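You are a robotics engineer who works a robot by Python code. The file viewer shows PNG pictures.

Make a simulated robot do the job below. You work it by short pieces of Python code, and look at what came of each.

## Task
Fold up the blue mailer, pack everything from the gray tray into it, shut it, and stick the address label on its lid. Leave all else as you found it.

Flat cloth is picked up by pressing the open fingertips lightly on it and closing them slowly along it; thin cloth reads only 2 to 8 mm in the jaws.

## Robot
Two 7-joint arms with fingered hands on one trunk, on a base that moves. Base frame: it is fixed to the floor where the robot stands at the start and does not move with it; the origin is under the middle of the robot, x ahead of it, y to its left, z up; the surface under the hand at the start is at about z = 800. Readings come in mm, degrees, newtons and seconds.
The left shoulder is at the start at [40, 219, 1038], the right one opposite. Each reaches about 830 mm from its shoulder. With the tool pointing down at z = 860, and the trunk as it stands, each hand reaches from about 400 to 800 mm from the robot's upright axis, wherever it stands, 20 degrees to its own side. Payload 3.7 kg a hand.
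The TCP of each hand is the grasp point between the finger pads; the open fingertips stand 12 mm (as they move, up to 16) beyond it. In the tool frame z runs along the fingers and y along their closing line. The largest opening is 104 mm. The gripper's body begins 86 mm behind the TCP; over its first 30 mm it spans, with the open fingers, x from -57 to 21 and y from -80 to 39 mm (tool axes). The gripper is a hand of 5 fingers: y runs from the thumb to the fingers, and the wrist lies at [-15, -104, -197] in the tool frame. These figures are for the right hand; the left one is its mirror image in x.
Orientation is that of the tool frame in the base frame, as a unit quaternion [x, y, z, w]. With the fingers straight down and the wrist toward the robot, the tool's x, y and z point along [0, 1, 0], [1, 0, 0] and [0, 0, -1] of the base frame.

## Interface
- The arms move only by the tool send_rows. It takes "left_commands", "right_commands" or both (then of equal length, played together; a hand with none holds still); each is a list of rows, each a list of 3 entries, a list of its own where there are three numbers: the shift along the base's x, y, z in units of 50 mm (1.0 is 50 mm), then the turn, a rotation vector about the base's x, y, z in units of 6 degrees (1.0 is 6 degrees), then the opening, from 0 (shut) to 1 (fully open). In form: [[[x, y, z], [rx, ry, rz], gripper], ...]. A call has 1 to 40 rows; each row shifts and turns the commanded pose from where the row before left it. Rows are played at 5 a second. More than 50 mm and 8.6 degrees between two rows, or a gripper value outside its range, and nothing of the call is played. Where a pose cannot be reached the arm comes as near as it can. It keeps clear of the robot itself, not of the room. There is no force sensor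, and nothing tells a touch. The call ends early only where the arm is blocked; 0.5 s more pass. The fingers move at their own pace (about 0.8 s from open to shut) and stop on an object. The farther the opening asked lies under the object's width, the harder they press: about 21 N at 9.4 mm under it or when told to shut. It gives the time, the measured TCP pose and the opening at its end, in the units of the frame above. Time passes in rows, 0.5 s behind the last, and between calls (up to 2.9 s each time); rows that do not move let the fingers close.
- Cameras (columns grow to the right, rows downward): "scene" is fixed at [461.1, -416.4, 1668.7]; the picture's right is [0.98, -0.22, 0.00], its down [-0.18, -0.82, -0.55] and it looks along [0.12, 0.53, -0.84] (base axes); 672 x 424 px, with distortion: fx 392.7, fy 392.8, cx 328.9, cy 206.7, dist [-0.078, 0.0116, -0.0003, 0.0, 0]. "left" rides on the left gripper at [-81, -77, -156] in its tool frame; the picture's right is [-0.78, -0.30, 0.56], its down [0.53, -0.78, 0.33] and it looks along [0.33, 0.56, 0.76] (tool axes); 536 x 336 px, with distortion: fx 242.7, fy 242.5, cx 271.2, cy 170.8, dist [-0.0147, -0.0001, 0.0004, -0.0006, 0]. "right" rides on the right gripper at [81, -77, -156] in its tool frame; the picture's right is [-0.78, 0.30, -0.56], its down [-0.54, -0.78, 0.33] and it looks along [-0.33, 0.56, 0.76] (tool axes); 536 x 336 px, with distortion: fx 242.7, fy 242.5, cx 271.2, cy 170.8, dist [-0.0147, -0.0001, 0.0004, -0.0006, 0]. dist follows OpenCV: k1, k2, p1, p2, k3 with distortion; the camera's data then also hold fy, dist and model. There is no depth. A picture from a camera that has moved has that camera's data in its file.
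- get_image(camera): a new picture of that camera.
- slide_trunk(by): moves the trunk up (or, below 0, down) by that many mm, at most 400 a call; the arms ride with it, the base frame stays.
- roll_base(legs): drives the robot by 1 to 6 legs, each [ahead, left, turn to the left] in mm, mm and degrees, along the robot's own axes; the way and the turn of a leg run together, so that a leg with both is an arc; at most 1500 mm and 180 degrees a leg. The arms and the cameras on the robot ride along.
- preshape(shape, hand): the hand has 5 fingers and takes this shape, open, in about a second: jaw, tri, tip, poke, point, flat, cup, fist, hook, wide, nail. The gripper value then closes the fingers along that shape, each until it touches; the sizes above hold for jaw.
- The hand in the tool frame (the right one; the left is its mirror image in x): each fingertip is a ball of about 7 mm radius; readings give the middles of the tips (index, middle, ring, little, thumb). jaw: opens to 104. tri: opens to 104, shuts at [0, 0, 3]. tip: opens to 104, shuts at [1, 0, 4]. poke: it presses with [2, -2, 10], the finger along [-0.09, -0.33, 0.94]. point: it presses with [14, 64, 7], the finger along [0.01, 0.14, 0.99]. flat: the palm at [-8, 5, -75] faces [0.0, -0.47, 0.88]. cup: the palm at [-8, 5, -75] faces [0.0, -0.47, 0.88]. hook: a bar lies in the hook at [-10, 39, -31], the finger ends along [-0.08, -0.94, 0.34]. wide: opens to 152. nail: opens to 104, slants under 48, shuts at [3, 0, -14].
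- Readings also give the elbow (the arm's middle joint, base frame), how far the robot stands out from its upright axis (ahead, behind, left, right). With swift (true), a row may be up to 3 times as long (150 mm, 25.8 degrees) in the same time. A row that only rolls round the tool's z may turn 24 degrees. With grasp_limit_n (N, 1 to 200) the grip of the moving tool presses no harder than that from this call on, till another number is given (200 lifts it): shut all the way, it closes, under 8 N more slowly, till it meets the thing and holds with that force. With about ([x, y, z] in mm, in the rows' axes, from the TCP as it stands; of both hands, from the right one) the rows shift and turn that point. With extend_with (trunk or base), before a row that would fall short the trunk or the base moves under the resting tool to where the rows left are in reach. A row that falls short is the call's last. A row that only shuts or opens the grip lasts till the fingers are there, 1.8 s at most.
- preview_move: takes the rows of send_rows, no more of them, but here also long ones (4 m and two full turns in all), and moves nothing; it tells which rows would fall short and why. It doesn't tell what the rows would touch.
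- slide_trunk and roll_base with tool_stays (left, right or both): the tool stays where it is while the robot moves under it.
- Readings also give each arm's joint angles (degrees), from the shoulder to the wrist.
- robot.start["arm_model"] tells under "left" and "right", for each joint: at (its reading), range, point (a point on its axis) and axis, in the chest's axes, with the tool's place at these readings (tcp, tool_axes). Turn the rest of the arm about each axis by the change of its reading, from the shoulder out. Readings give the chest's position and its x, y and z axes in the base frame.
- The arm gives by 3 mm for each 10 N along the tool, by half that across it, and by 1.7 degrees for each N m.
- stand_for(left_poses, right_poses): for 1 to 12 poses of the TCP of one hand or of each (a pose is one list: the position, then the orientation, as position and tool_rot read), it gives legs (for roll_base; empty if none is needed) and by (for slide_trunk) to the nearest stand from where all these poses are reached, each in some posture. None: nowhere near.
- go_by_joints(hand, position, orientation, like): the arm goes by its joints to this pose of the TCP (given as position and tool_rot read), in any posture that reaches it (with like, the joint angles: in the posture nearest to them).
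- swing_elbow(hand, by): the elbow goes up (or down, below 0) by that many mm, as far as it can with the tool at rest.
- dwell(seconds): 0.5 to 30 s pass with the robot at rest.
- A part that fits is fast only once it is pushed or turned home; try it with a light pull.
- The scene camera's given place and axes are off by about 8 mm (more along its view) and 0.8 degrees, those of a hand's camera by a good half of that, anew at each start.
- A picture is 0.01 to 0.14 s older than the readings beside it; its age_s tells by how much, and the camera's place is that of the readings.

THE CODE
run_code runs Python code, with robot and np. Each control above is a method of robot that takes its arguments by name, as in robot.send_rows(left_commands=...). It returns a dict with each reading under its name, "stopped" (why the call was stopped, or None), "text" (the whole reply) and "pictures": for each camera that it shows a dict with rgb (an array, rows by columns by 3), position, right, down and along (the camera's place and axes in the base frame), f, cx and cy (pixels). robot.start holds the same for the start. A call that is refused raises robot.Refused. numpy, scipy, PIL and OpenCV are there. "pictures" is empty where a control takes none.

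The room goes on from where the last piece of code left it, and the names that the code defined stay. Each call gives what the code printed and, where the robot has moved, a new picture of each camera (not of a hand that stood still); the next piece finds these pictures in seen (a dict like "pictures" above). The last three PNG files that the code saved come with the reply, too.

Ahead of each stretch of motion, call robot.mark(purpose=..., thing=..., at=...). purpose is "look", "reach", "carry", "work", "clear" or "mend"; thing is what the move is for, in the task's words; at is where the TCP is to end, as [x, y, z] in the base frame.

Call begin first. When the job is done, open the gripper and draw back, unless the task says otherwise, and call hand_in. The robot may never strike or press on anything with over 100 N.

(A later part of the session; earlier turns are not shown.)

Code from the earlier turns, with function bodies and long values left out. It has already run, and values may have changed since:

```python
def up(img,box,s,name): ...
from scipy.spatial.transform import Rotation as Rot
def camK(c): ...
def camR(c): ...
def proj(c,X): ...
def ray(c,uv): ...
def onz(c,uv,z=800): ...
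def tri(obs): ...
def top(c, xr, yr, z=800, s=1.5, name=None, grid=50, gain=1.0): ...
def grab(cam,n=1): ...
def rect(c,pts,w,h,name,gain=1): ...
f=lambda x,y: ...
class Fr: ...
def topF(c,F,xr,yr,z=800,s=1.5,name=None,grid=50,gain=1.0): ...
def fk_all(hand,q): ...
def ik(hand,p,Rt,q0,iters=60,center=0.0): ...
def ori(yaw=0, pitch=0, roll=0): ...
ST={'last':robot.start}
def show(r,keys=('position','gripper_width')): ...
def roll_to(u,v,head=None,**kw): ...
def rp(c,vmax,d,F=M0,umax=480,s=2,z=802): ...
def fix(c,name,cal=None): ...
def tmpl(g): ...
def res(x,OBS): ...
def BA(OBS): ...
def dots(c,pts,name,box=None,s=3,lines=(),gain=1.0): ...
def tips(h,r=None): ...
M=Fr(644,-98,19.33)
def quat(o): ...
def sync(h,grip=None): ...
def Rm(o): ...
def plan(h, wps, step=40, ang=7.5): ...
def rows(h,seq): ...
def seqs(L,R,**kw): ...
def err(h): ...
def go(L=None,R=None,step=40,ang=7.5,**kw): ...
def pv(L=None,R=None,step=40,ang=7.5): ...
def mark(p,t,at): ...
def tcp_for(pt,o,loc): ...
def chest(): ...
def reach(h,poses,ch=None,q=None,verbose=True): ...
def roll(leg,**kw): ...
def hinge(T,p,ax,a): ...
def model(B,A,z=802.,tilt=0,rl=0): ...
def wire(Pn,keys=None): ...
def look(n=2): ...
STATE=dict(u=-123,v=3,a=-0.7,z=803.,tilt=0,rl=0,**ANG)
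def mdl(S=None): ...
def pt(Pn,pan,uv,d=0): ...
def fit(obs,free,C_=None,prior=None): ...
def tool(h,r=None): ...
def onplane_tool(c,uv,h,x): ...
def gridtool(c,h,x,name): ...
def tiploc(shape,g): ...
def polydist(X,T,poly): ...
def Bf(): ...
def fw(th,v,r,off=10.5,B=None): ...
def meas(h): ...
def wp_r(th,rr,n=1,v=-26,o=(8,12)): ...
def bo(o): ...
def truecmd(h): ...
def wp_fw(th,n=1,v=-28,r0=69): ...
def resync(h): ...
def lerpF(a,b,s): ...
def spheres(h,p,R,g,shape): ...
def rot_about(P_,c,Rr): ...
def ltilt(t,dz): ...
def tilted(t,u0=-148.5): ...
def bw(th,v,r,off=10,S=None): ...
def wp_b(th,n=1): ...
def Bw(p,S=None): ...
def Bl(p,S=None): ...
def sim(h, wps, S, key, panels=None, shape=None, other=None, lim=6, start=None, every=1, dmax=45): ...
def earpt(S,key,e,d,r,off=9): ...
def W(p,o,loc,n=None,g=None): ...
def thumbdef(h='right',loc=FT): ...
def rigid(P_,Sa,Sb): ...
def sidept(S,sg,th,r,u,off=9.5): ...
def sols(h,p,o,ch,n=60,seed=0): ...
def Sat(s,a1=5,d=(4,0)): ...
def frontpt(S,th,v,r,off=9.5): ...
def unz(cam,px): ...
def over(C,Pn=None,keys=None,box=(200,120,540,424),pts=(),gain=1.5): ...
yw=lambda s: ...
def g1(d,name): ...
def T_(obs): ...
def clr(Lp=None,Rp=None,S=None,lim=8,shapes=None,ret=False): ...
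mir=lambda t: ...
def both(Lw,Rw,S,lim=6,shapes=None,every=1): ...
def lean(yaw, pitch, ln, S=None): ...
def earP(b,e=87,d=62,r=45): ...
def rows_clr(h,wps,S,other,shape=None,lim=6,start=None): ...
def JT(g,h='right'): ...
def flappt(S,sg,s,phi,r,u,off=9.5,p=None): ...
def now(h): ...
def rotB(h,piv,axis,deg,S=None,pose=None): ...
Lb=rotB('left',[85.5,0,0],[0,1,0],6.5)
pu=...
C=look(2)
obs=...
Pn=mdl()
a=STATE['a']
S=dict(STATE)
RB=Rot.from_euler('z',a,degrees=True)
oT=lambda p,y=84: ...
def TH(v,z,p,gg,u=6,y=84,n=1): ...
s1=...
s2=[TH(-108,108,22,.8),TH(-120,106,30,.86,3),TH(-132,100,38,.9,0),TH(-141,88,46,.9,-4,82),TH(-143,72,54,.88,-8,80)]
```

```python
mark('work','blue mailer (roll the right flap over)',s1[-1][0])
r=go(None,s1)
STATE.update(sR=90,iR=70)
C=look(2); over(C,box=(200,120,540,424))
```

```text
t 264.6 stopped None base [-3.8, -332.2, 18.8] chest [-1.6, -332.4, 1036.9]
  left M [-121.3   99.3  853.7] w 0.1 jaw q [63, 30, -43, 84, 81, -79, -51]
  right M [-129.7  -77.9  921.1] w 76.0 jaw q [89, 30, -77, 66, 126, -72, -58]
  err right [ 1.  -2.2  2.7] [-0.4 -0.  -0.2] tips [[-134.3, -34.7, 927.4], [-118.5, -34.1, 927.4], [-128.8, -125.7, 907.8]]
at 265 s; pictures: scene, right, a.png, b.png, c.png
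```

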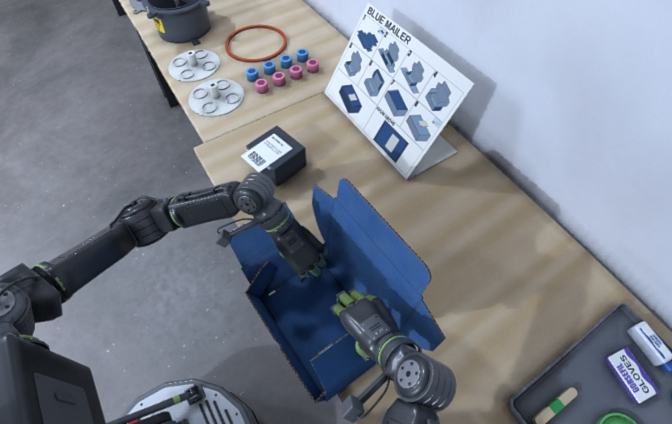

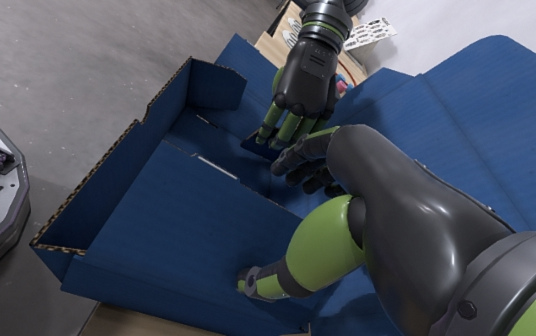

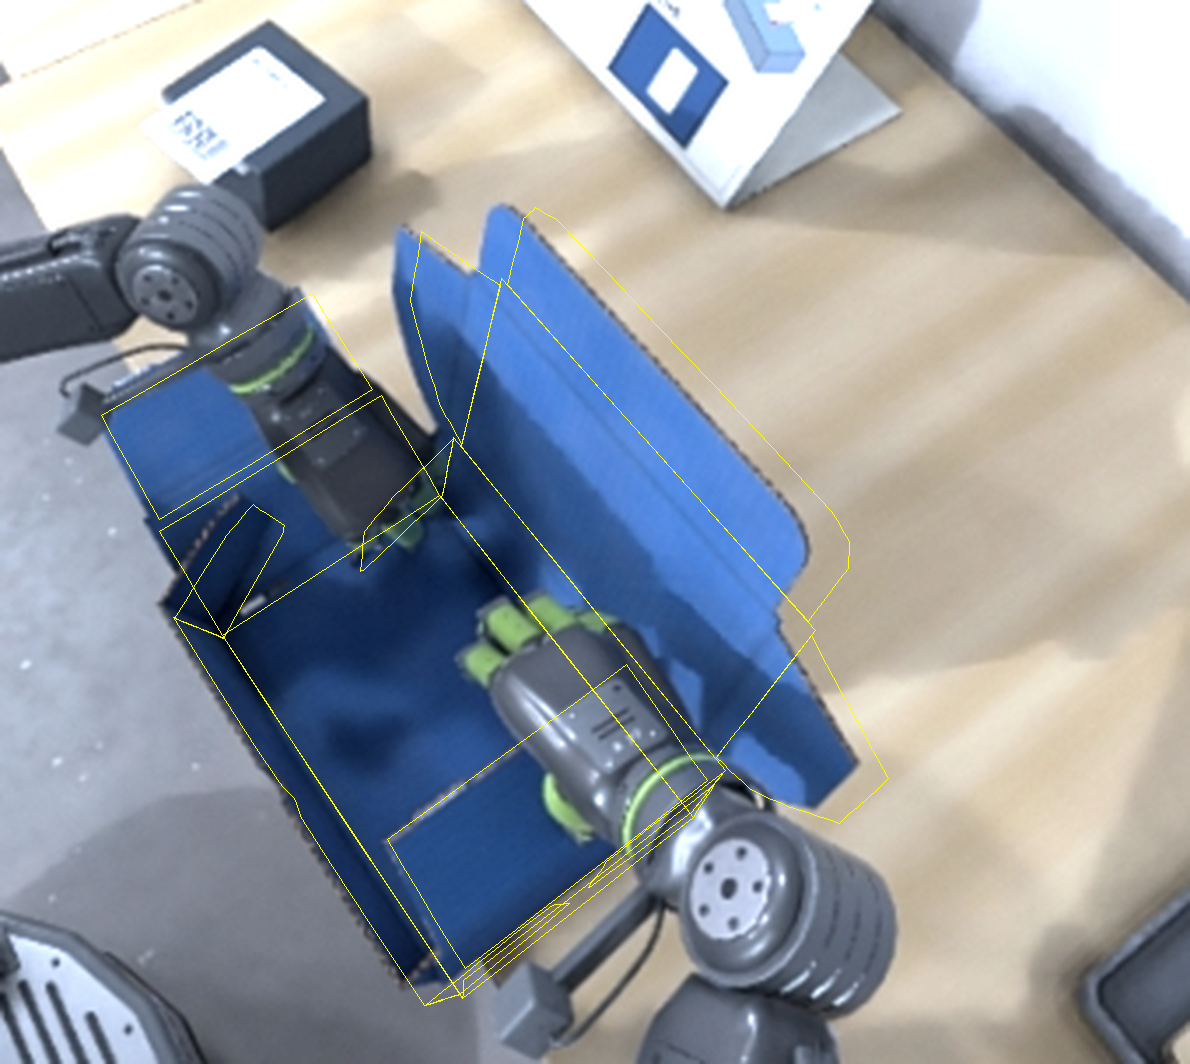

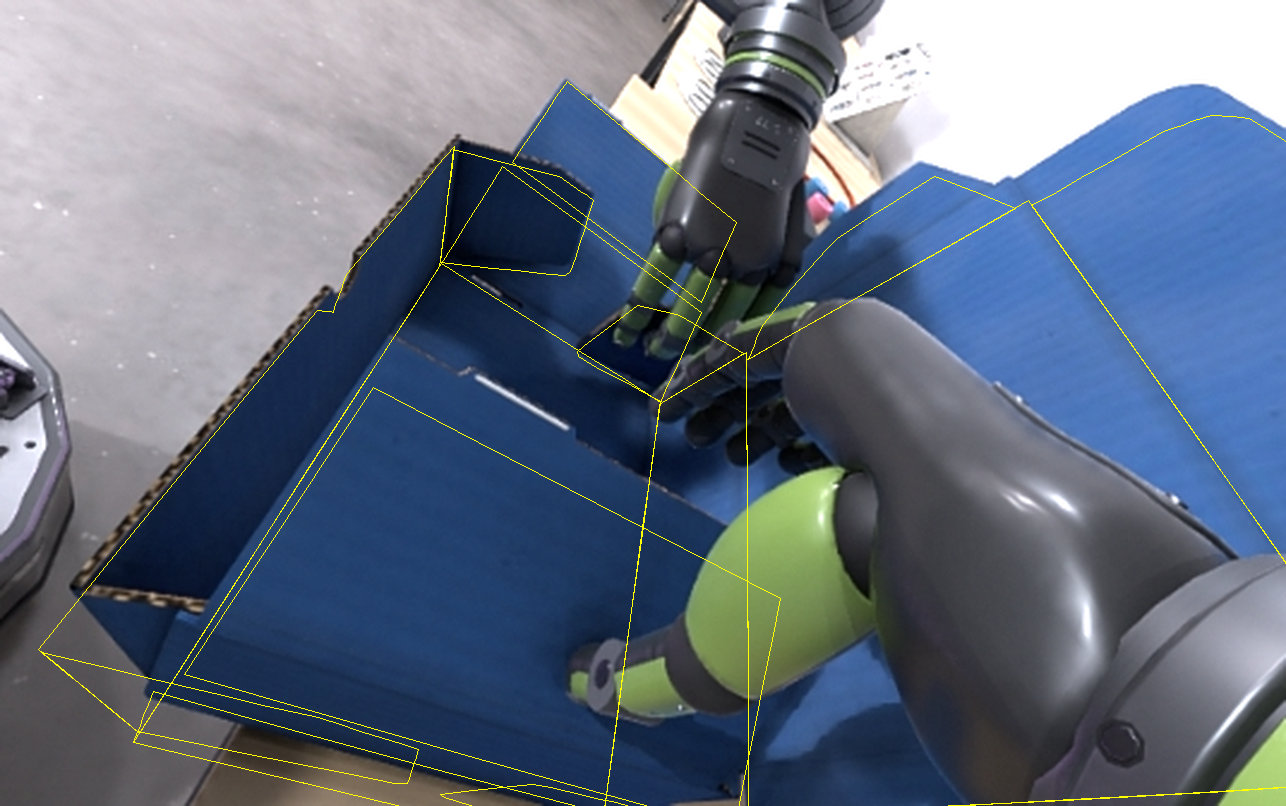

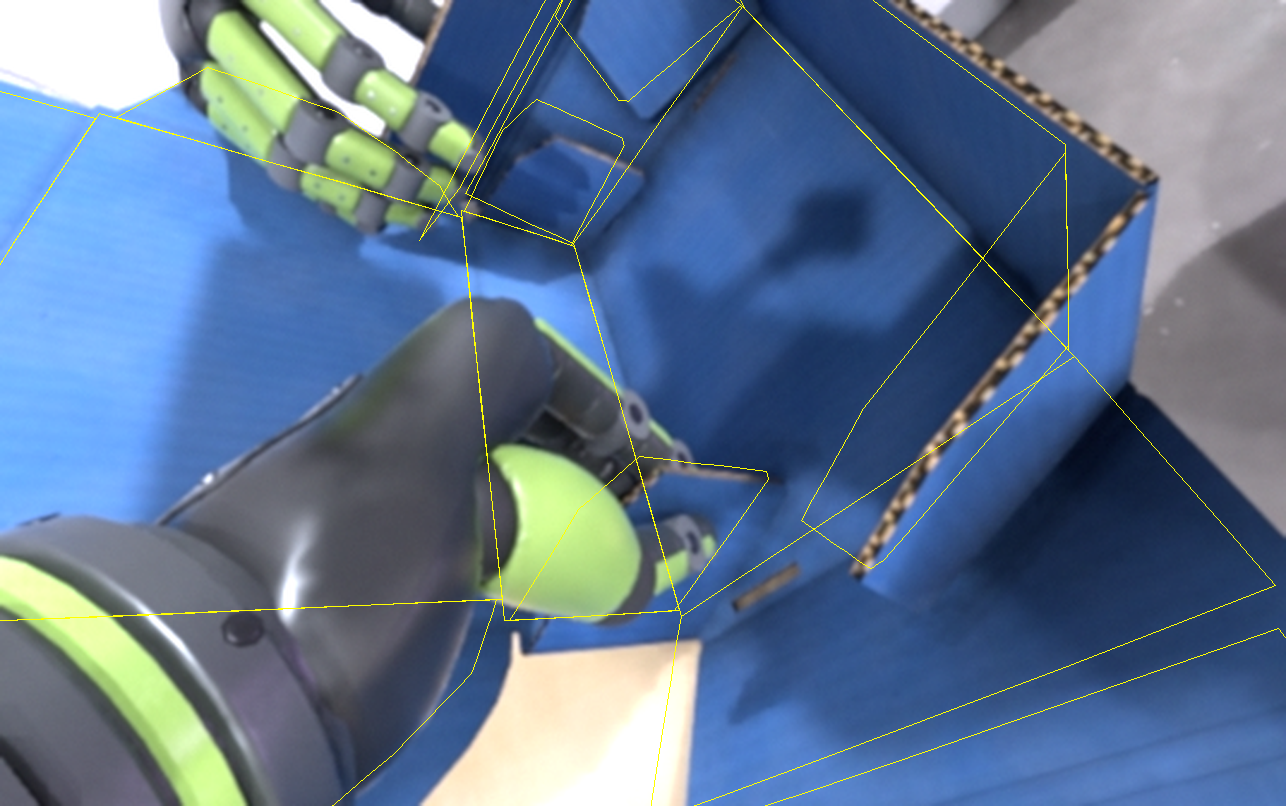

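```python
obs=[('right','iR',(-80,-292.7),(397,338)),('right','iR',((-80,-292.7),(80,-292.7)),(700,507)),('right','f',(-163,129),(457,137)),('right','f',(-163,-129),(74,591)),
('right','f',(-163,11),(354,255)),('right','f',(-163,-11),(325,286)),('right','sR',(-85.5,-210),(178,614)),('right','base',(-85.5,-131.5),(147,693)),('right','eFR',((-161,-129),(-157,-186)),(200,607)),
('right','iL',(-80,292.7),(568,78)),('right','dL',(300,189.6),(920,162)),('right','lid',(330,121),(1012,178)),
('left','f',(-163,129),(1160,180)),('left','eFL',(-146,210),(853,573)),('left','base',(85.5,131.5),(700,640)),('left','b',(163,129),(524,656)),('left','base',(-85.5,131.5),(1131,382)),('left','eBR',(146,-210),(553,138)),('left','eBR',(92,-210),(643,172)),('left','base',(85.5,-131.5),(585,262)),
('left','eFR',(-92,-210),(643,118)),('left','eFR',(-146,-210),(580,38)),
('scene','dL',(300,189.6),(401,226)),('scene','dR',(300,-189.6),(859,762)),('scene','dR',(324,-121),(778,627)),('scene','f',(-163,129),(160,603)),('scene','f',(-163,-129),(403,985)),
('scene','iL',(80,292.7),(302,289)),('scene','iR',(-80,-292.7),(385,840))]
fit(obs,['u','v','a','z','tilt','rl','f','b','eBR','eFR','eFL','sL','sR','iR','lid','dR'])
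over(C,box=(200,120,540,424)); print(Bl(M.l(tips('right'))).round(1)); print(Bl(M.l(tips('left'))).round(1))
Pn=mdl(); print(Bl(Pn['iR']).round(1)); print(Bl(Pn['base']).round(1)); print(Bl(Pn['eFR']).round(1)); print(Bl(Pn['eBR']).round(1))
```

```text
{'u': -150.4, 'v': -7.4, 'a': 3.8, 'z': 798.7, 'tilt': -0.2, 'rl': 0.2, 'f': 73.5, 'b': 82.1, 'eBR': 108.2, 'eFR': 99.8, 'eFL': 66.8, 'sL': 29.7, 'sR': 92.5, 'iR': 40.3, 'lid': 0.6, 'dR': 1.7} res [5.4 1.1 1.  1.  0.6 0.9 1.6 0.5 0.3 2.7 1.2 3.7 6.6 0.9 2.2 0.5 2.  0.5
 0.8 3.4 1.1 1.  0.9 0.3 0.5 0.7 0.6 2.1 0.5]
[[  14.4  -28.3  124.9]
 [  30.2  -28.8  124.9]
 [  47.2  -30.4  129.5]
 [  60.8  -34.   142. ]
 [  13.8 -119.4  105.3]]
[[ 29.3 100.8  45.2]
 [ 46.6 104.6  53.7]
 [ 61.3 106.   59. ]
 [ 73.4 104.8  74.3]
 [ 32.7 115.6  46.7]]
[[ -81.8 -125.8   80.5]
 [  82.2 -125.8   80. ]
 [  80.4  -74.2  136.1]
 [ -79.6  -74.2  136.6]]
[[ -85.5 -131.5   -3.9]
 [ -85.5  131.5   -3.2]
 [  85.5  131.5   -3.6]
 [  85.5 -131.5   -4.4]]
[[ -86.2 -129.    -1.5]
 [-106.8 -129.2   68.5]
 [ -51.8 -119.6   80.5]
 [ -26.  -115.5   76.7]
 [ -10.8 -115.3   24.9]
 [ -13.4 -116.    19.9]]
[[  85.9 -129.    -1.9]
 [  96.1 -129.2   70.3]
 [  42.  -111.4   74.1]
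 [  17.8 -103.9   66.4]
 [  10.2 -103.7   13. ]
 [  13.4 -105.     8.5]]
at 265 s; pictures: a.png, b.png, c.png
```

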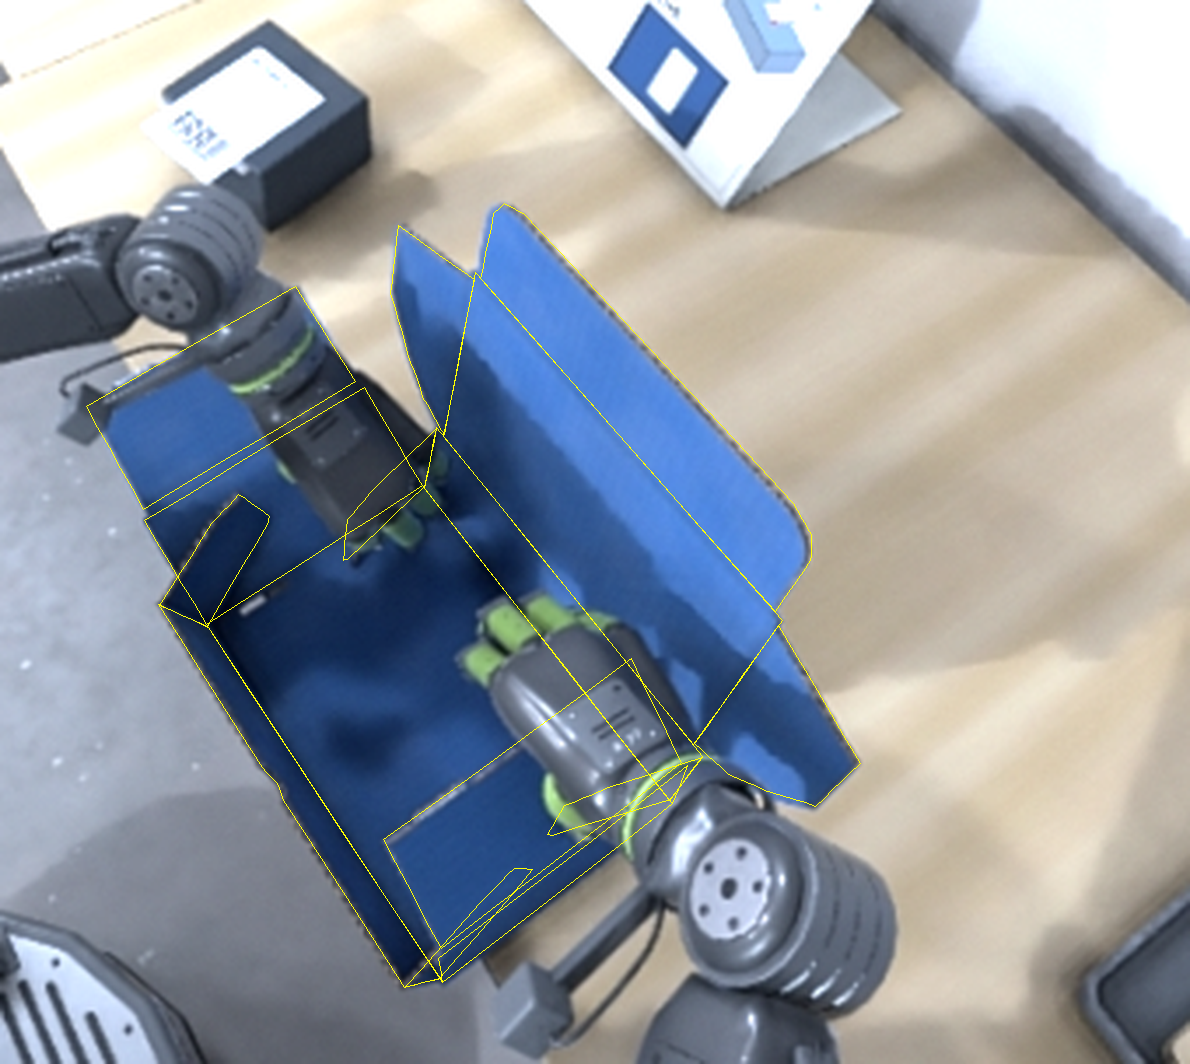

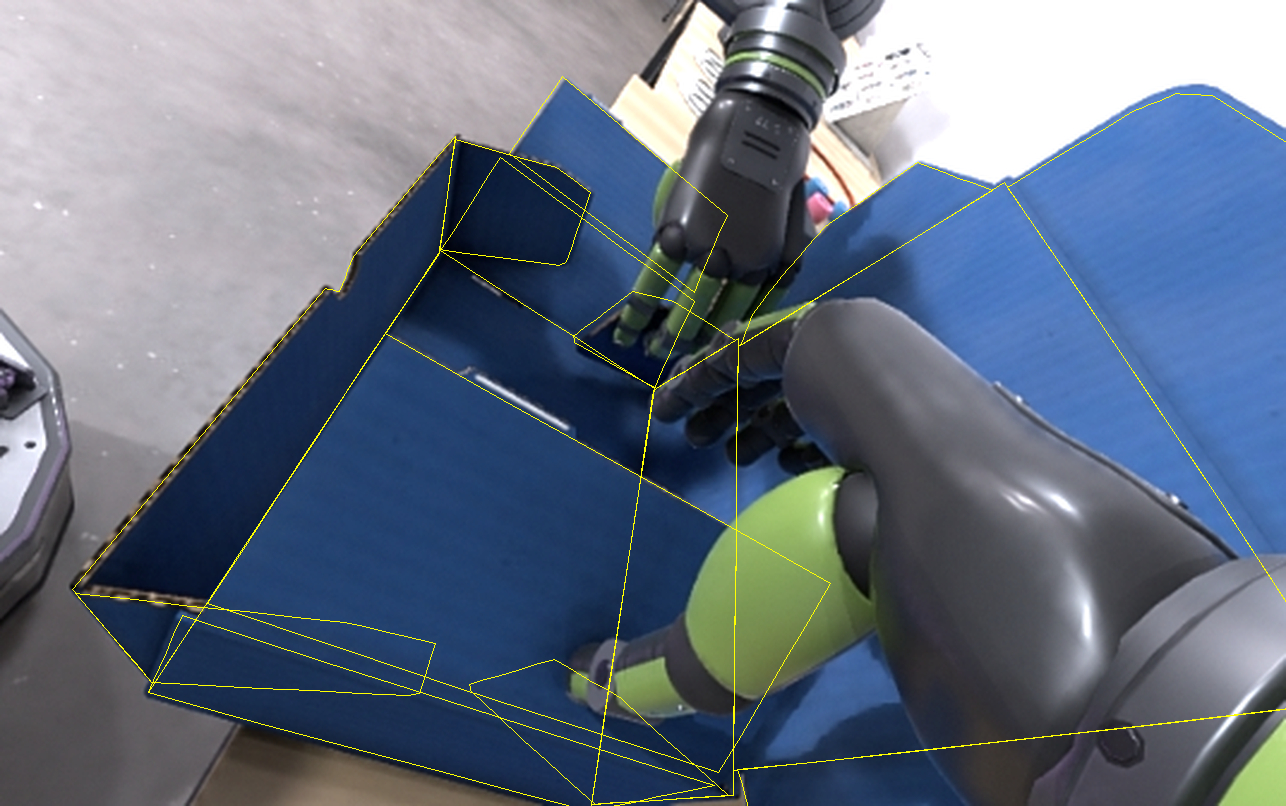

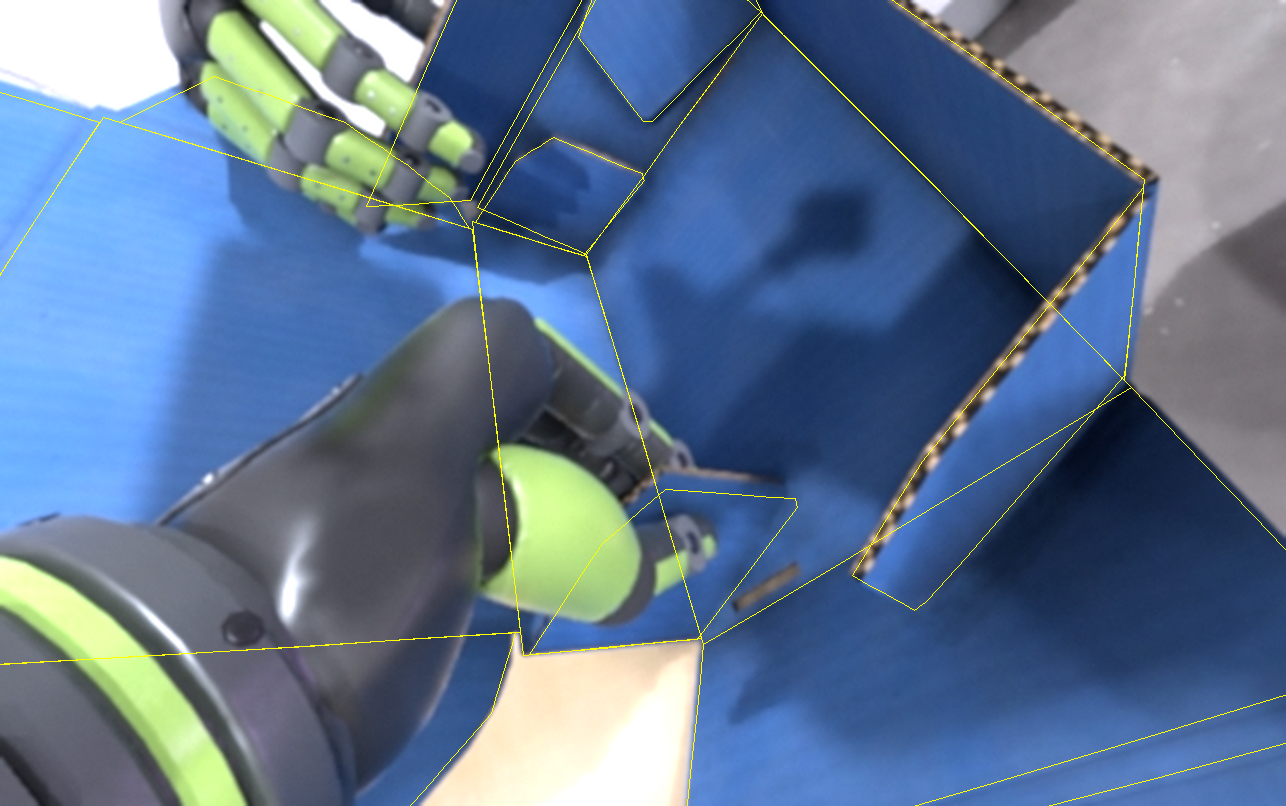

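```python
STATE.update(z=802.5,tilt=0,rl=0); S=dict(STATE)
s2=[TH(-124,105,22,.8,12,86),TH(-132,102,30,.86,9,86),TH(-141,97,38,.9,5,85),TH(-147,90,46,.9,0,84),TH(-150,81,53.5,.9,-4,83),TH(-150,72,61,.9,-6,82)]
for w in s2: print(Bl(w[0]+JT(w[2])@Rm(w[1]).T)[[0,1,3,4]].round().astype(int).tolist())
S3=dict(S,sR=89,iR=33); S3['v']-=8
rows_clr('right',s2,S3,meas('left'),lim=22)
pv(None,s2)
```

```text
[[12, -32, 141], [29, -33, 140], [60, -44, 160], [12, -124, 105]]
[[9, -41, 153], [26, -42, 153], [57, -56, 171], [9, -132, 102]]
[[7, -55, 163], [24, -56, 162], [54, -73, 179], [5, -141, 97]]
[[2, -71, 167], [19, -72, 167], [49, -92, 181], [0, -147, 90]]
[[-2, -84, 168], [15, -86, 167], [44, -108, 179], [-4, -150, 81]]
[[-4, -96, 166], [12, -98, 166], [41, -122, 176], [-6, -150, 72]]
0 r:iR thenar16,thumbP4,thumb-7
1 r:sR thumb18 | r:iR thumbP10,thumb-7
2 r:sR thumb11 | r:iR thumbP16,thumb-2
3 r:sR thumb4 | r:iR thumbP18,thumb-1
4 r:sR thumbP19,thumb-1 | r:iR index15,middle15,ring15,little22,thumbP17,thumb2
5 r:eFR thumb22 | r:sR thumbP16,thumb-1 | r:iR index9,middle8,ring11,thumbP17,thumb9
6 every row is in reach
right fingertips at the last pose, as now bent (base frame): [[539.0, -249.0, 960.0], [555.0, -244.0, 960.0], [573.0, -243.0, 963.0], [589.0, -250.0, 969.0], [558.0, -292.0, 879.0]]
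at 265 s; pictures: scene
```

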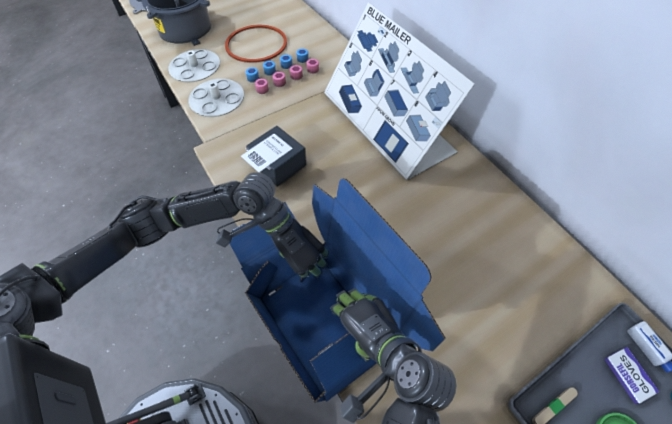

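```python
s2=[TH(-124,105,22,.82,12,86),TH(-132,102,30,.9,9,86),TH(-141,97,38,.95,5,85),TH(-147,90,46,.97,0,84),TH(-150,81,53.5,.97,-4,83),TH(-150,72,61,.97,-6,82)]
mark('work','blue mailer (roll the right flap over)',s2[-1][0])
r=go(None,s2)
STATE.update(S3)
C=look(2); over(C,box=(200,120,540,424))
```

```text
t 266.9 stopped None base [-3.9, -332.2, 18.8] chest [-1.5, -332.5, 1037.4]
  left M [-121.9   98.1  854.7] w 0.1 jaw q [63, 30, -43, 84, 81, -79, -51]
  right M [-145.8 -130.6  927.3] w 93.5 jaw q [52, 37, -39, 69, 147, -70, -81]
  err right [-1.2  0.4  0.7] [-0.1  0.1 -0.3] tips [[-149.3, -98.8, 973.9], [-132.5, -99.2, 976.6], [-149.6, -154.6, 879.2]]
at 271 s; pictures: scene, right, a.png, b.png, c.png
```

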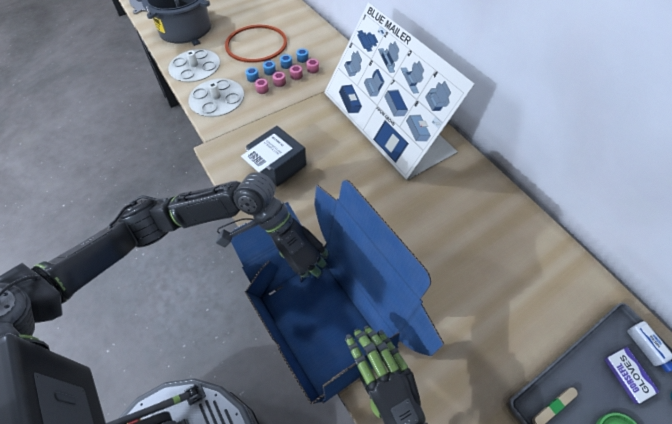

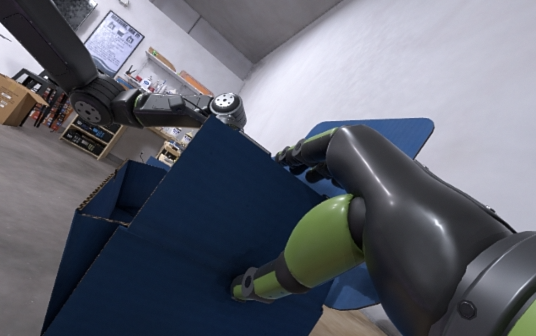

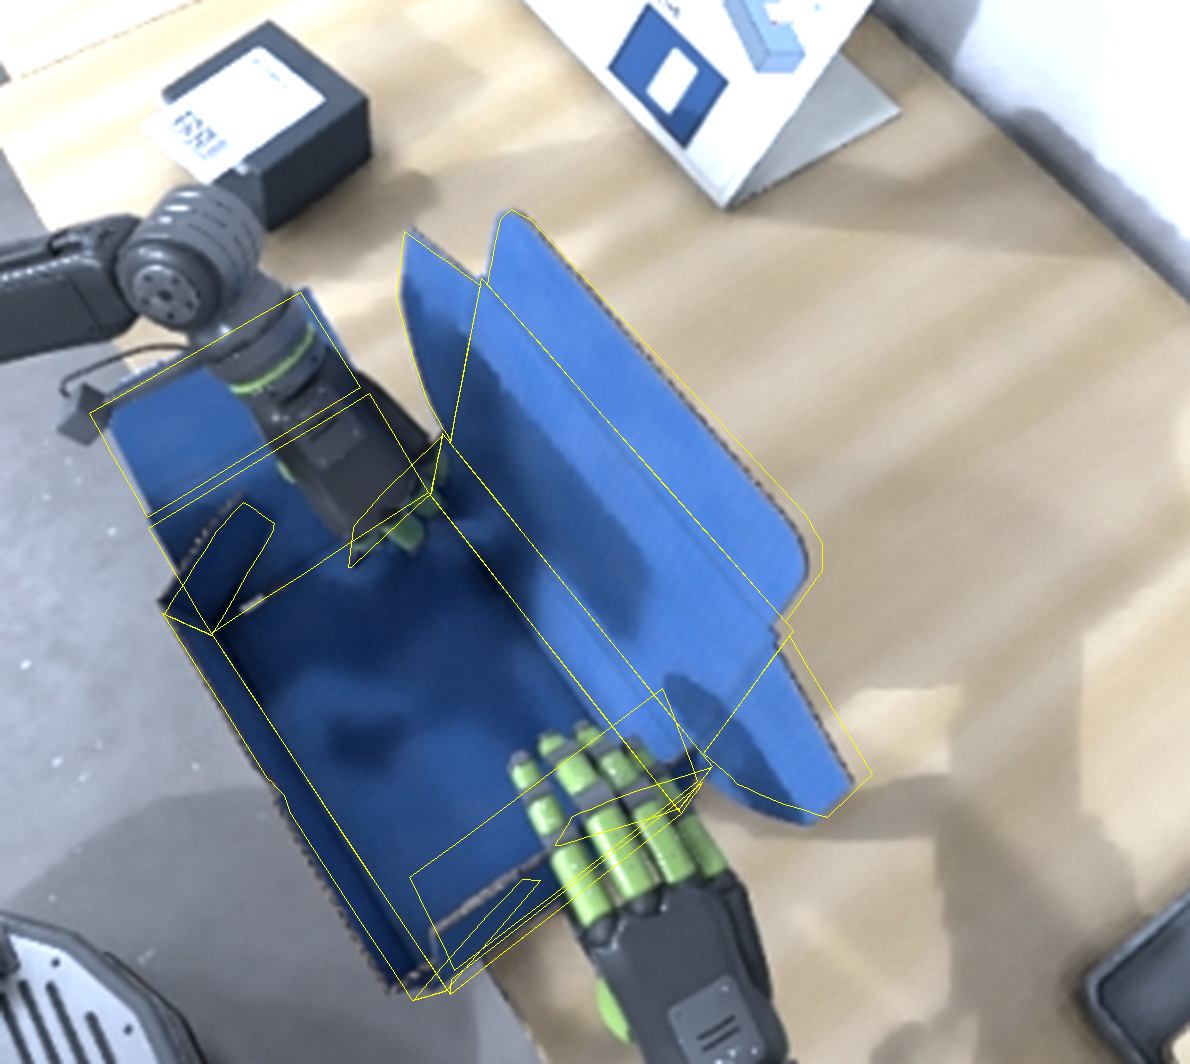

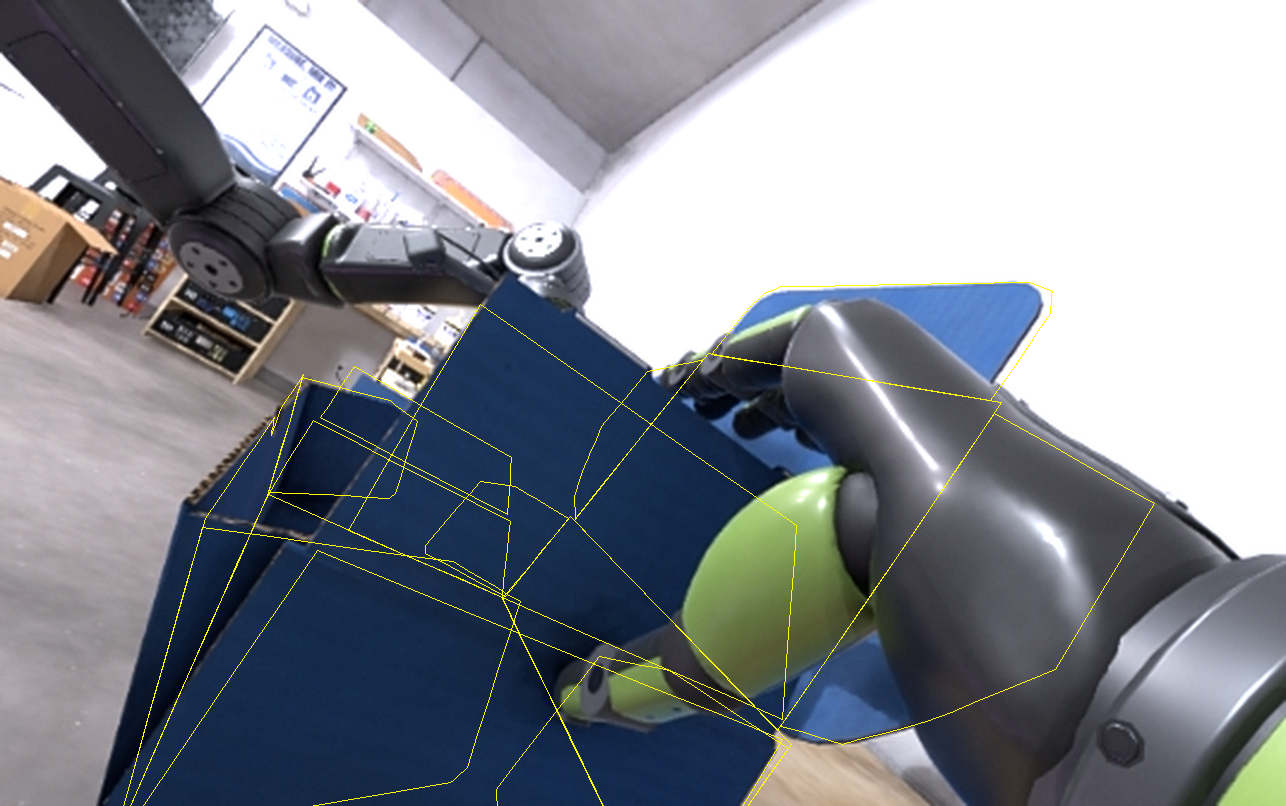

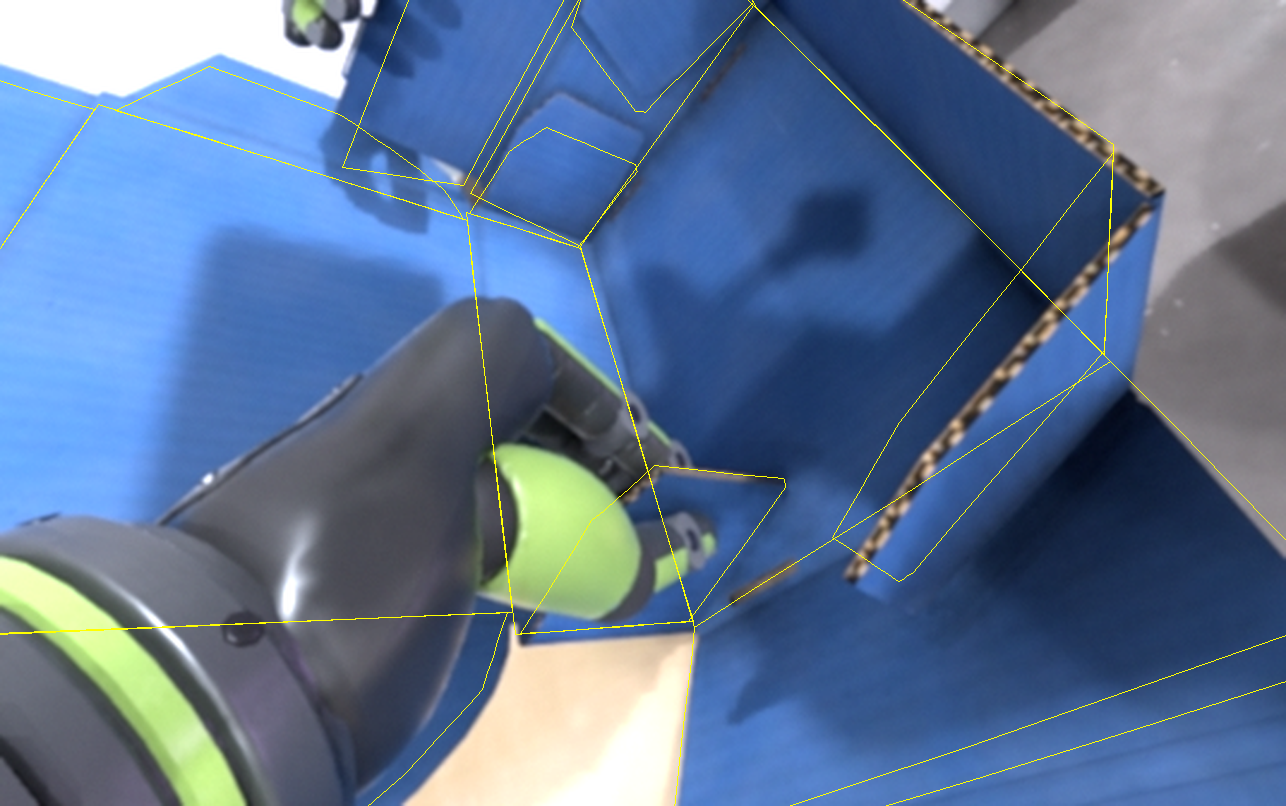

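```python
obs=[('right','iR',(-80,-292.7),(508,273)),('right','iR',((-80,-292.7),(80,-292.7)),(740,440)),('right','f',(-163,129),(303,380)),('right','f',(-163,-129),(183,503)),
('right','sR',(-85.5,-210),(283,540)),('right','sR',(85.5,-210),(778,738)),('right','iL',(-80,292.7),(360,372)),('right','lid',(330,-121),(992,386)),
('left','f',(-163,129),(1165,192)),('left','eFL',(-146,210),(848,578)),('left','base',(85.5,131.5),(693,632)),('left','b',(163,129),(521,645)),('left','base',(-85.5,131.5),(1134,388)),('left','eBR',(146,-210),(560,92)),('left','eBR',(92,-210),(643,128)),('left','base',(85.5,-131.5),(592,238)),
('left','eFR',(-92,-210),(655,95)),('left','iR',(80,-292.7),(335,108)),('left','dR',(300,-189.6),(219,55)),
('scene','dL',(300,189.6),(411,228)),('scene','dR',(300,-189.6),(853,782)),('scene','dR',(324,-121),(772,638)),('scene','f',(-163,129),(160,600)),('scene','f',(-163,-129),(392,990)),
('scene','iL',(80,292.7),(310,287)),('scene','iR',(-80,-292.7),(432,932))]
fit(obs,['u','v','a','z','tilt','rl','f','b','eBR','eFR','eFL','sL','sR','iR','lid','dR'])
over(C,box=(200,120,540,424)); print(Bl(M.l(tips('right'))).round(1)); print(Bl(M.l(tips('left'))).round(1))
Pn=mdl(); print(Bl(Pn['iR']).round(1)); print(Bl(Pn['base']).round(1)); print(Bl(Pn['eFR']).round(1)); print(Bl(Pn['eBR']).round(1)); print(ST['last']['right_fingertips'])
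```

```text
{'u': -153.2, 'v': -9.5, 'a': 2.0, 'z': 800.0, 'tilt': 0.1, 'rl': -0.2, 'f': 73.7, 'b': 83.6, 'eBR': 88.2, 'eFR': 87.0, 'eFL': 66.7, 'sL': 30.4, 'sR': 85.9, 'iR': 9.6, 'lid': -1.7, 'dR': 1.9} res [5.9 0.2 1.1 1.7 0.1 4.1 0.8 5.4 6.6 0.1 3.1 1.3 2.3 1.  2.1 2.6 6.7 2.3
 1.5 1.9 0.5 0.4 0.7 0.4 1.5 1.3]
[[   0.7  -89.4  171.4]
 [  17.5  -90.4  174.1]
 [  34.1  -97.2  175.3]
 [  46.7 -116.   182.4]
 [  -1.6 -145.1   76.7]]
[[ 29.8 103.6  46.7]
 [ 45.8 104.8  54. ]
 [ 60.2 108.5  59.9]
 [ 72.4 107.7  75.2]
 [ 30.9 115.   47.2]]
[[ -82.2 -136.8   82.4]
 [  81.8 -136.8   82.8]
 [  79.6 -129.3  158.6]
 [ -80.4 -129.3  158.3]]
[[ -85.5 -131.5   -2.4]
 [ -85.5  131.5   -3.1]
 [  85.5  131.5   -2.7]
 [  85.5 -131.5   -2. ]]
[[ -86.2 -129.     0. ]
 [-106.9 -128.8   70. ]
 [ -51.1 -131.7   82.3]
 [ -25.  -133.    78.5]
 [  -9.8 -133.1   26.7]
 [ -12.5 -132.9   21.8]]
[[  85.8 -129.     0.5]
 [  93.7 -128.8   73. ]
 [  36.7 -130.6   75.3]
 [  11.6 -131.3   67. ]
 [   5.7 -131.5   13.3]
 [   9.3 -131.4    8.9]]
[[6.1, 56.0, 4.7], [-10.7, 58.8, 4.2], [-28.0, 57.6, -0.6], [-42.6, 55.4, -19.1], [1.7, -53.8, 2.3]]
at 271 s; pictures: a.png, b.png, c.png
```

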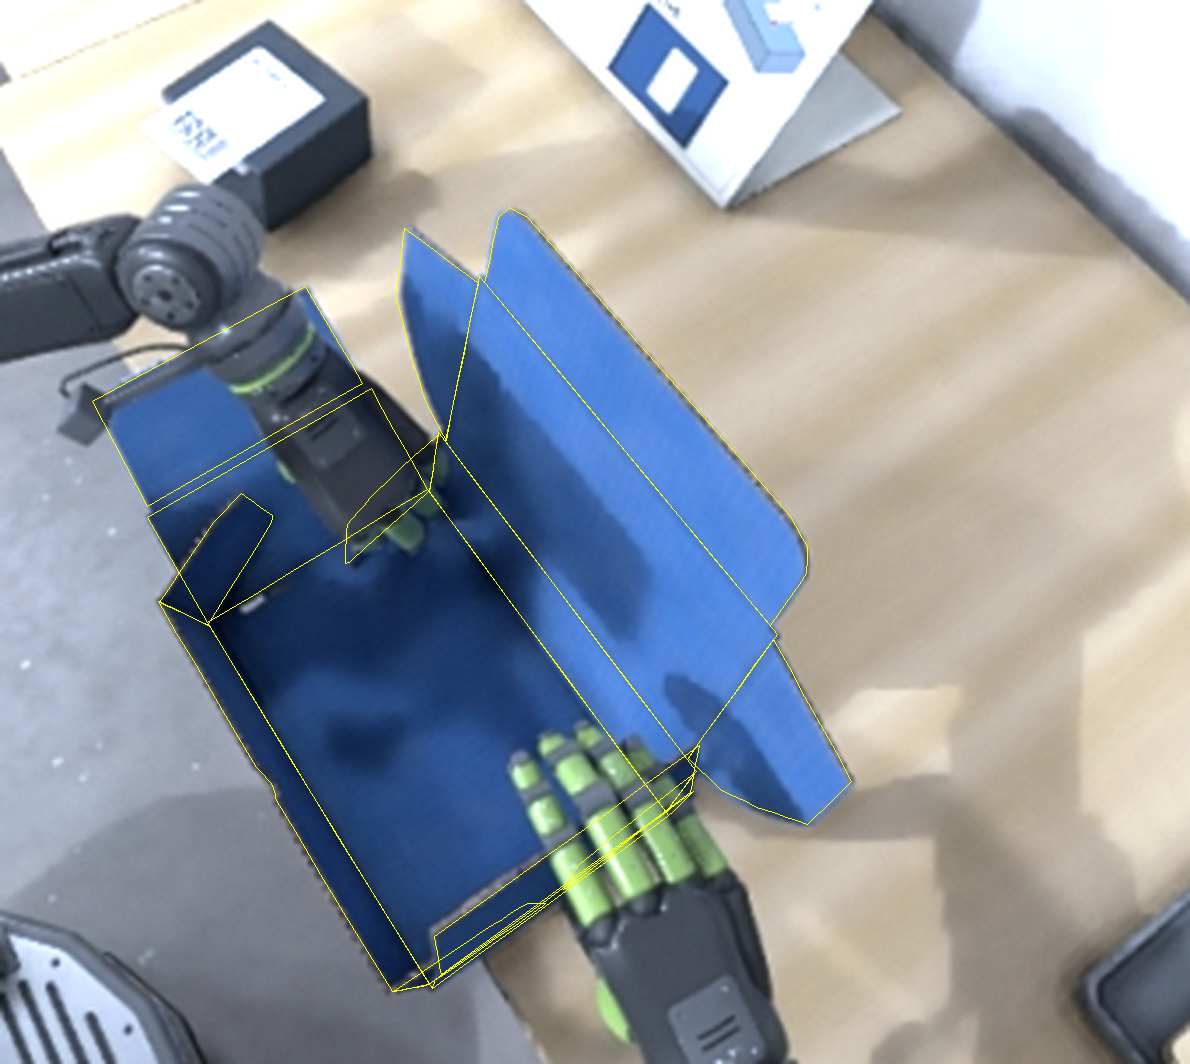

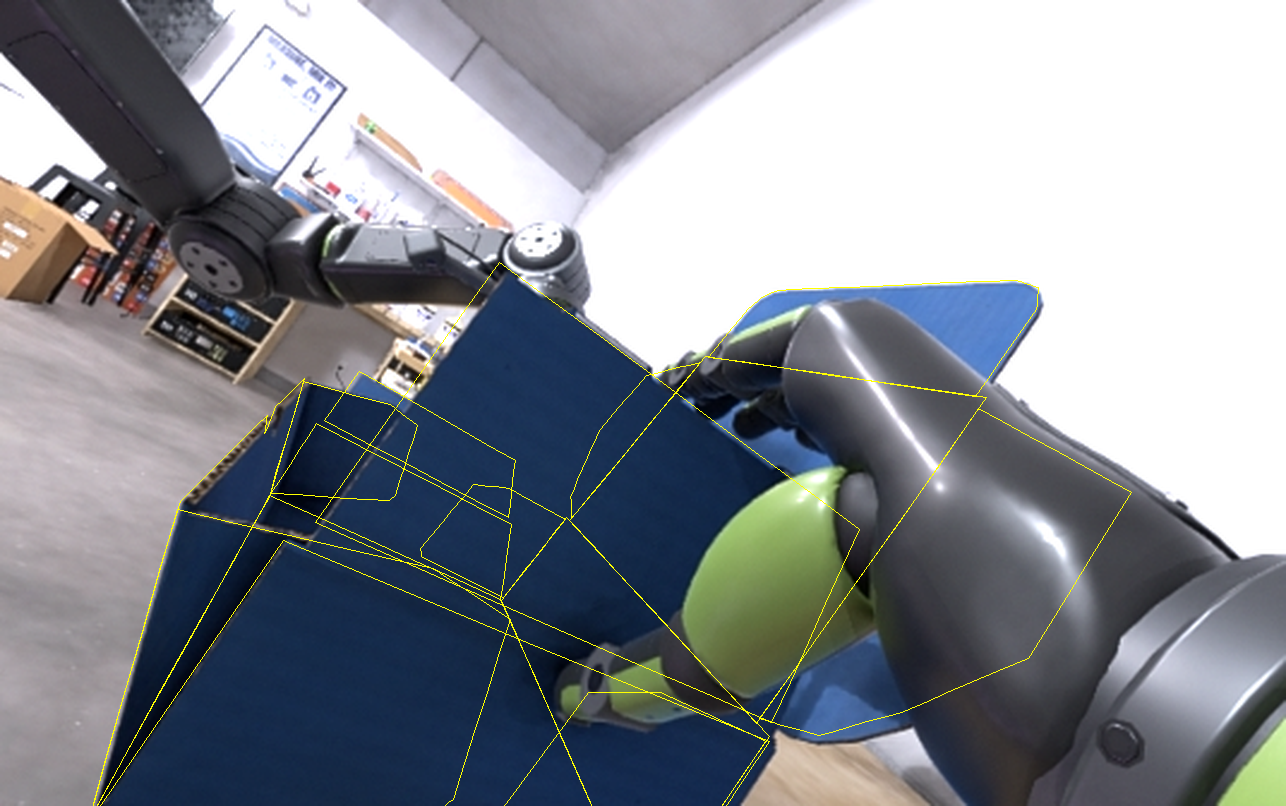

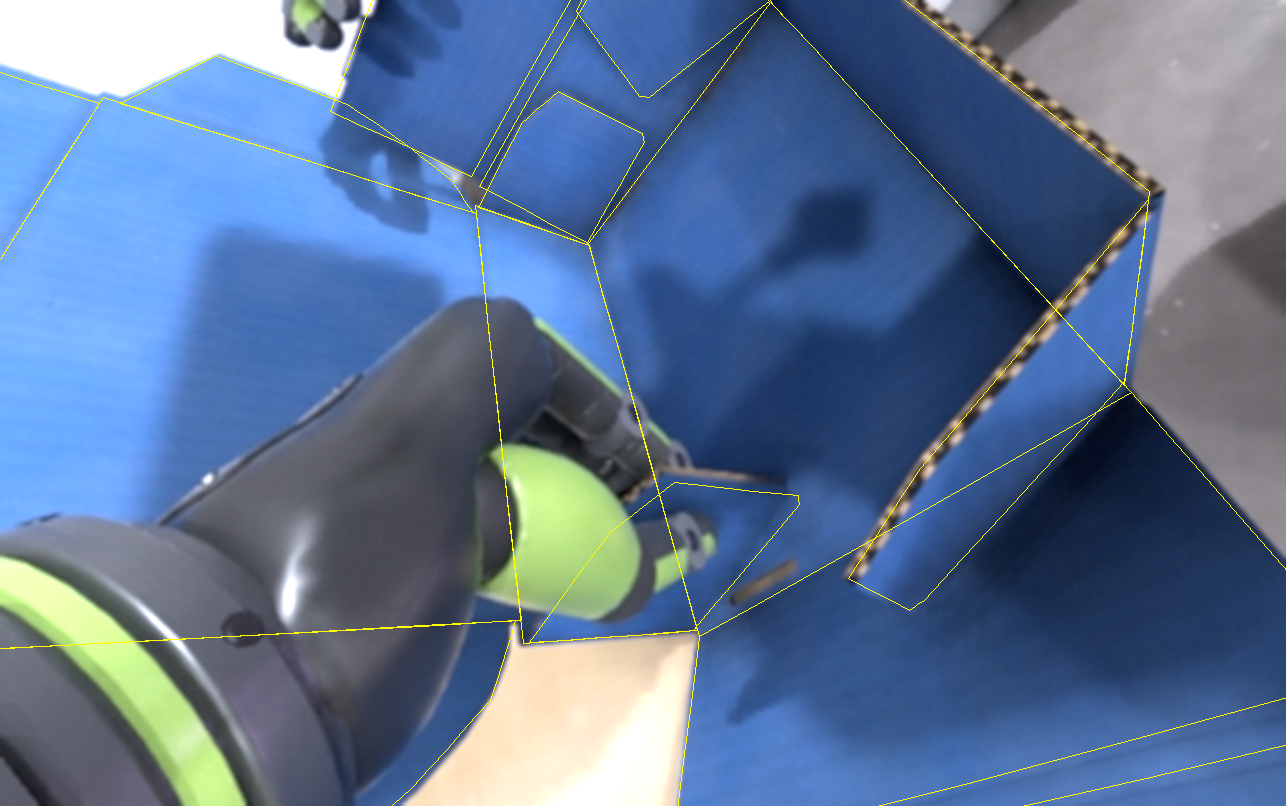

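```python
STATE.update(z=801.5,tilt=0,rl=0); S=dict(STATE); a=S['a']; RB=Rot.from_euler('z',a,degrees=True)
def TF(ph,r,p,gg,k=4,u=4,y=85,dv=0,dz=0,s=90,sg=-1,n=1):
    h='right' if sg<0 else 'left'
    return W(flappt(STATE,sg,s,ph,r,u,10)+Rot.from_euler('z',STATE['a'],degrees=True).apply([0,-sg*dv,dz]),(STATE['a']-sg*y,p),JT(gg,h)[k],n,gg)
s3=[TH(-147,100,54,.85,-2,83),TH(-144,121,47,.72,0,84),TF(24,42,41,.62,dv=1),TF(44,42,36,.52,dv=3),TF(61,41,32,.38,dv=3),TF(75,40,27,.14,dv=3),TF(80,64,20,.1,k=1,u=16,dv=3)]
for w in s3: print(Bl(w[0]+JT(w[2])@Rm(w[1]).T)[[0,1,2,3,4]].round().astype(int).tolist())
for w,ph in zip(s3,(10,10,24,44,61,75,80)):
    print(ph,end=' '); clr(meas('left'),(w[0],Rm(w[1]),w[2]),dict(S,sR=86 if ph==10 else 90,iR=ph),lim=16)
pv(None,s3)
```

```text
[[0, -85, 183], [17, -87, 183], [33, -91, 186], [46, -109, 194], [-2, -147, 100]]
[[1, -82, 186], [17, -83, 186], [34, -87, 189], [47, -102, 199], [0, -144, 121]]
[[3, -60, 178], [20, -61, 177], [37, -65, 181], [51, -77, 193], [4, -121, 126]]
[[3, -47, 160], [20, -48, 160], [36, -51, 164], [50, -62, 176], [4, -104, 121]]
[[2, -47, 140], [19, -48, 139], [35, -51, 143], [50, -60, 156], [4, -94, 112]]
[[0, -61, 115], [17, -63, 115], [33, -65, 119], [48, -71, 131], [4, -88, 103]]
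[[-1, -62, 104], [16, -63, 103], [32, -65, 108], [47, -69, 120], [3, -86, 96]]
10 LR 151 middleP/middle | l:b little14 | l:lid little14 | l:eBL index8,middle11,ring14,thenar16,thumbP-3,thumb-8 | r:iR thumb1
10 LR 148 middleP/middle | l:b little14 | l:lid little14 | l:eBL index8,middle11,ring14,thenar16,thumbP-3,thumb-8 | r:iR thumb0
24 LR 125 middleP/middle | l:b little14 | l:lid little14 | l:eBL index8,middle11,ring14,thenar16,thumbP-3,thumb-8 | r:iR thumb-1
44 LR 108 middleP/middle | l:b little14 | l:lid little14 | l:eBL index8,middle11,ring14,thenar16,thumbP-3,thumb-8 | r:iR thumb-3
61 LR 106 middleP/middle | l:b little14 | l:lid little14 | l:eBL index8,middle11,ring14,thenar16,thumbP-3,thumb-8 | r:iR index16,middle15,thumb-2
75 LR 111 middleP/middleP | l:b little14 | l:lid little14 | l:eBL index8,middle11,ring14,thenar16,thumbP-3,thumb-8 | r:iR index4,middle4,ring9,thumb-1
80 LR 103 middleP/middleP | l:b little14 | l:lid little14 | l:eBL index8,middle11,ring14,thenar16,thumbP-3,thumb-8 | r:iR index-1,middle-1,ring3,thumbP15,thumb-5
7 every row is in reach
right fingertips at the last pose, as now bent (base frame): [[512.0, -176.0, 921.0], [528.0, -169.0, 921.0], [545.0, -166.0, 925.0], [562.0, -169.0, 942.0], [546.0, -274.0, 884.0]]
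at 271 s; pictures: scene
```

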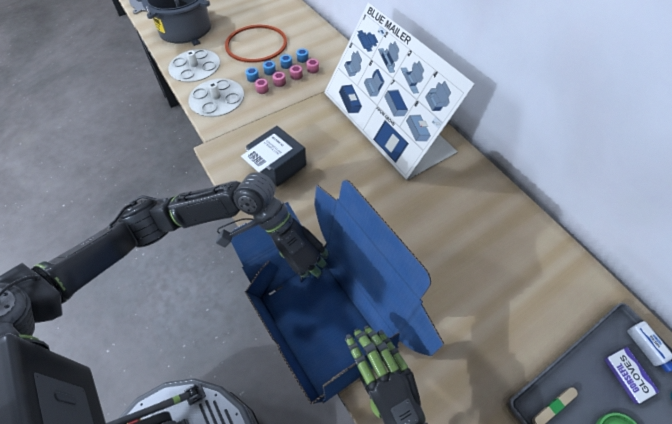

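```python
mark('work','blue mailer (roll the right flap over)',s3[5][0])
r=go(None,s3[:6])
STATE.update(sR=90,iR=75)
C=look(2); over(C,box=(200,120,540,424))
```

```text
t 272.9 stopped None base [-3.8, -332.2, 18.8] chest [-1.9, -332.5, 1037.4]
  left M [-121.9   98.5  854.7] w 0.1 jaw q [63, 30, -43, 84, 81, -79, -51]
  right M [-146.9  -85.1  918.7] w 55.6 jaw q [71, 35, -53, 75, 118, -71, -56]
  err right [-1.5  0.4  4. ] [-0.5 -0.  -0.1] tips [[-151.9, -54.0, 929.4], [-134.9, -51.7, 930.9], [-148.0, -114.2, 901.0]]
at 274 s; pictures: scene, right, a.png, b.png, c.png
```

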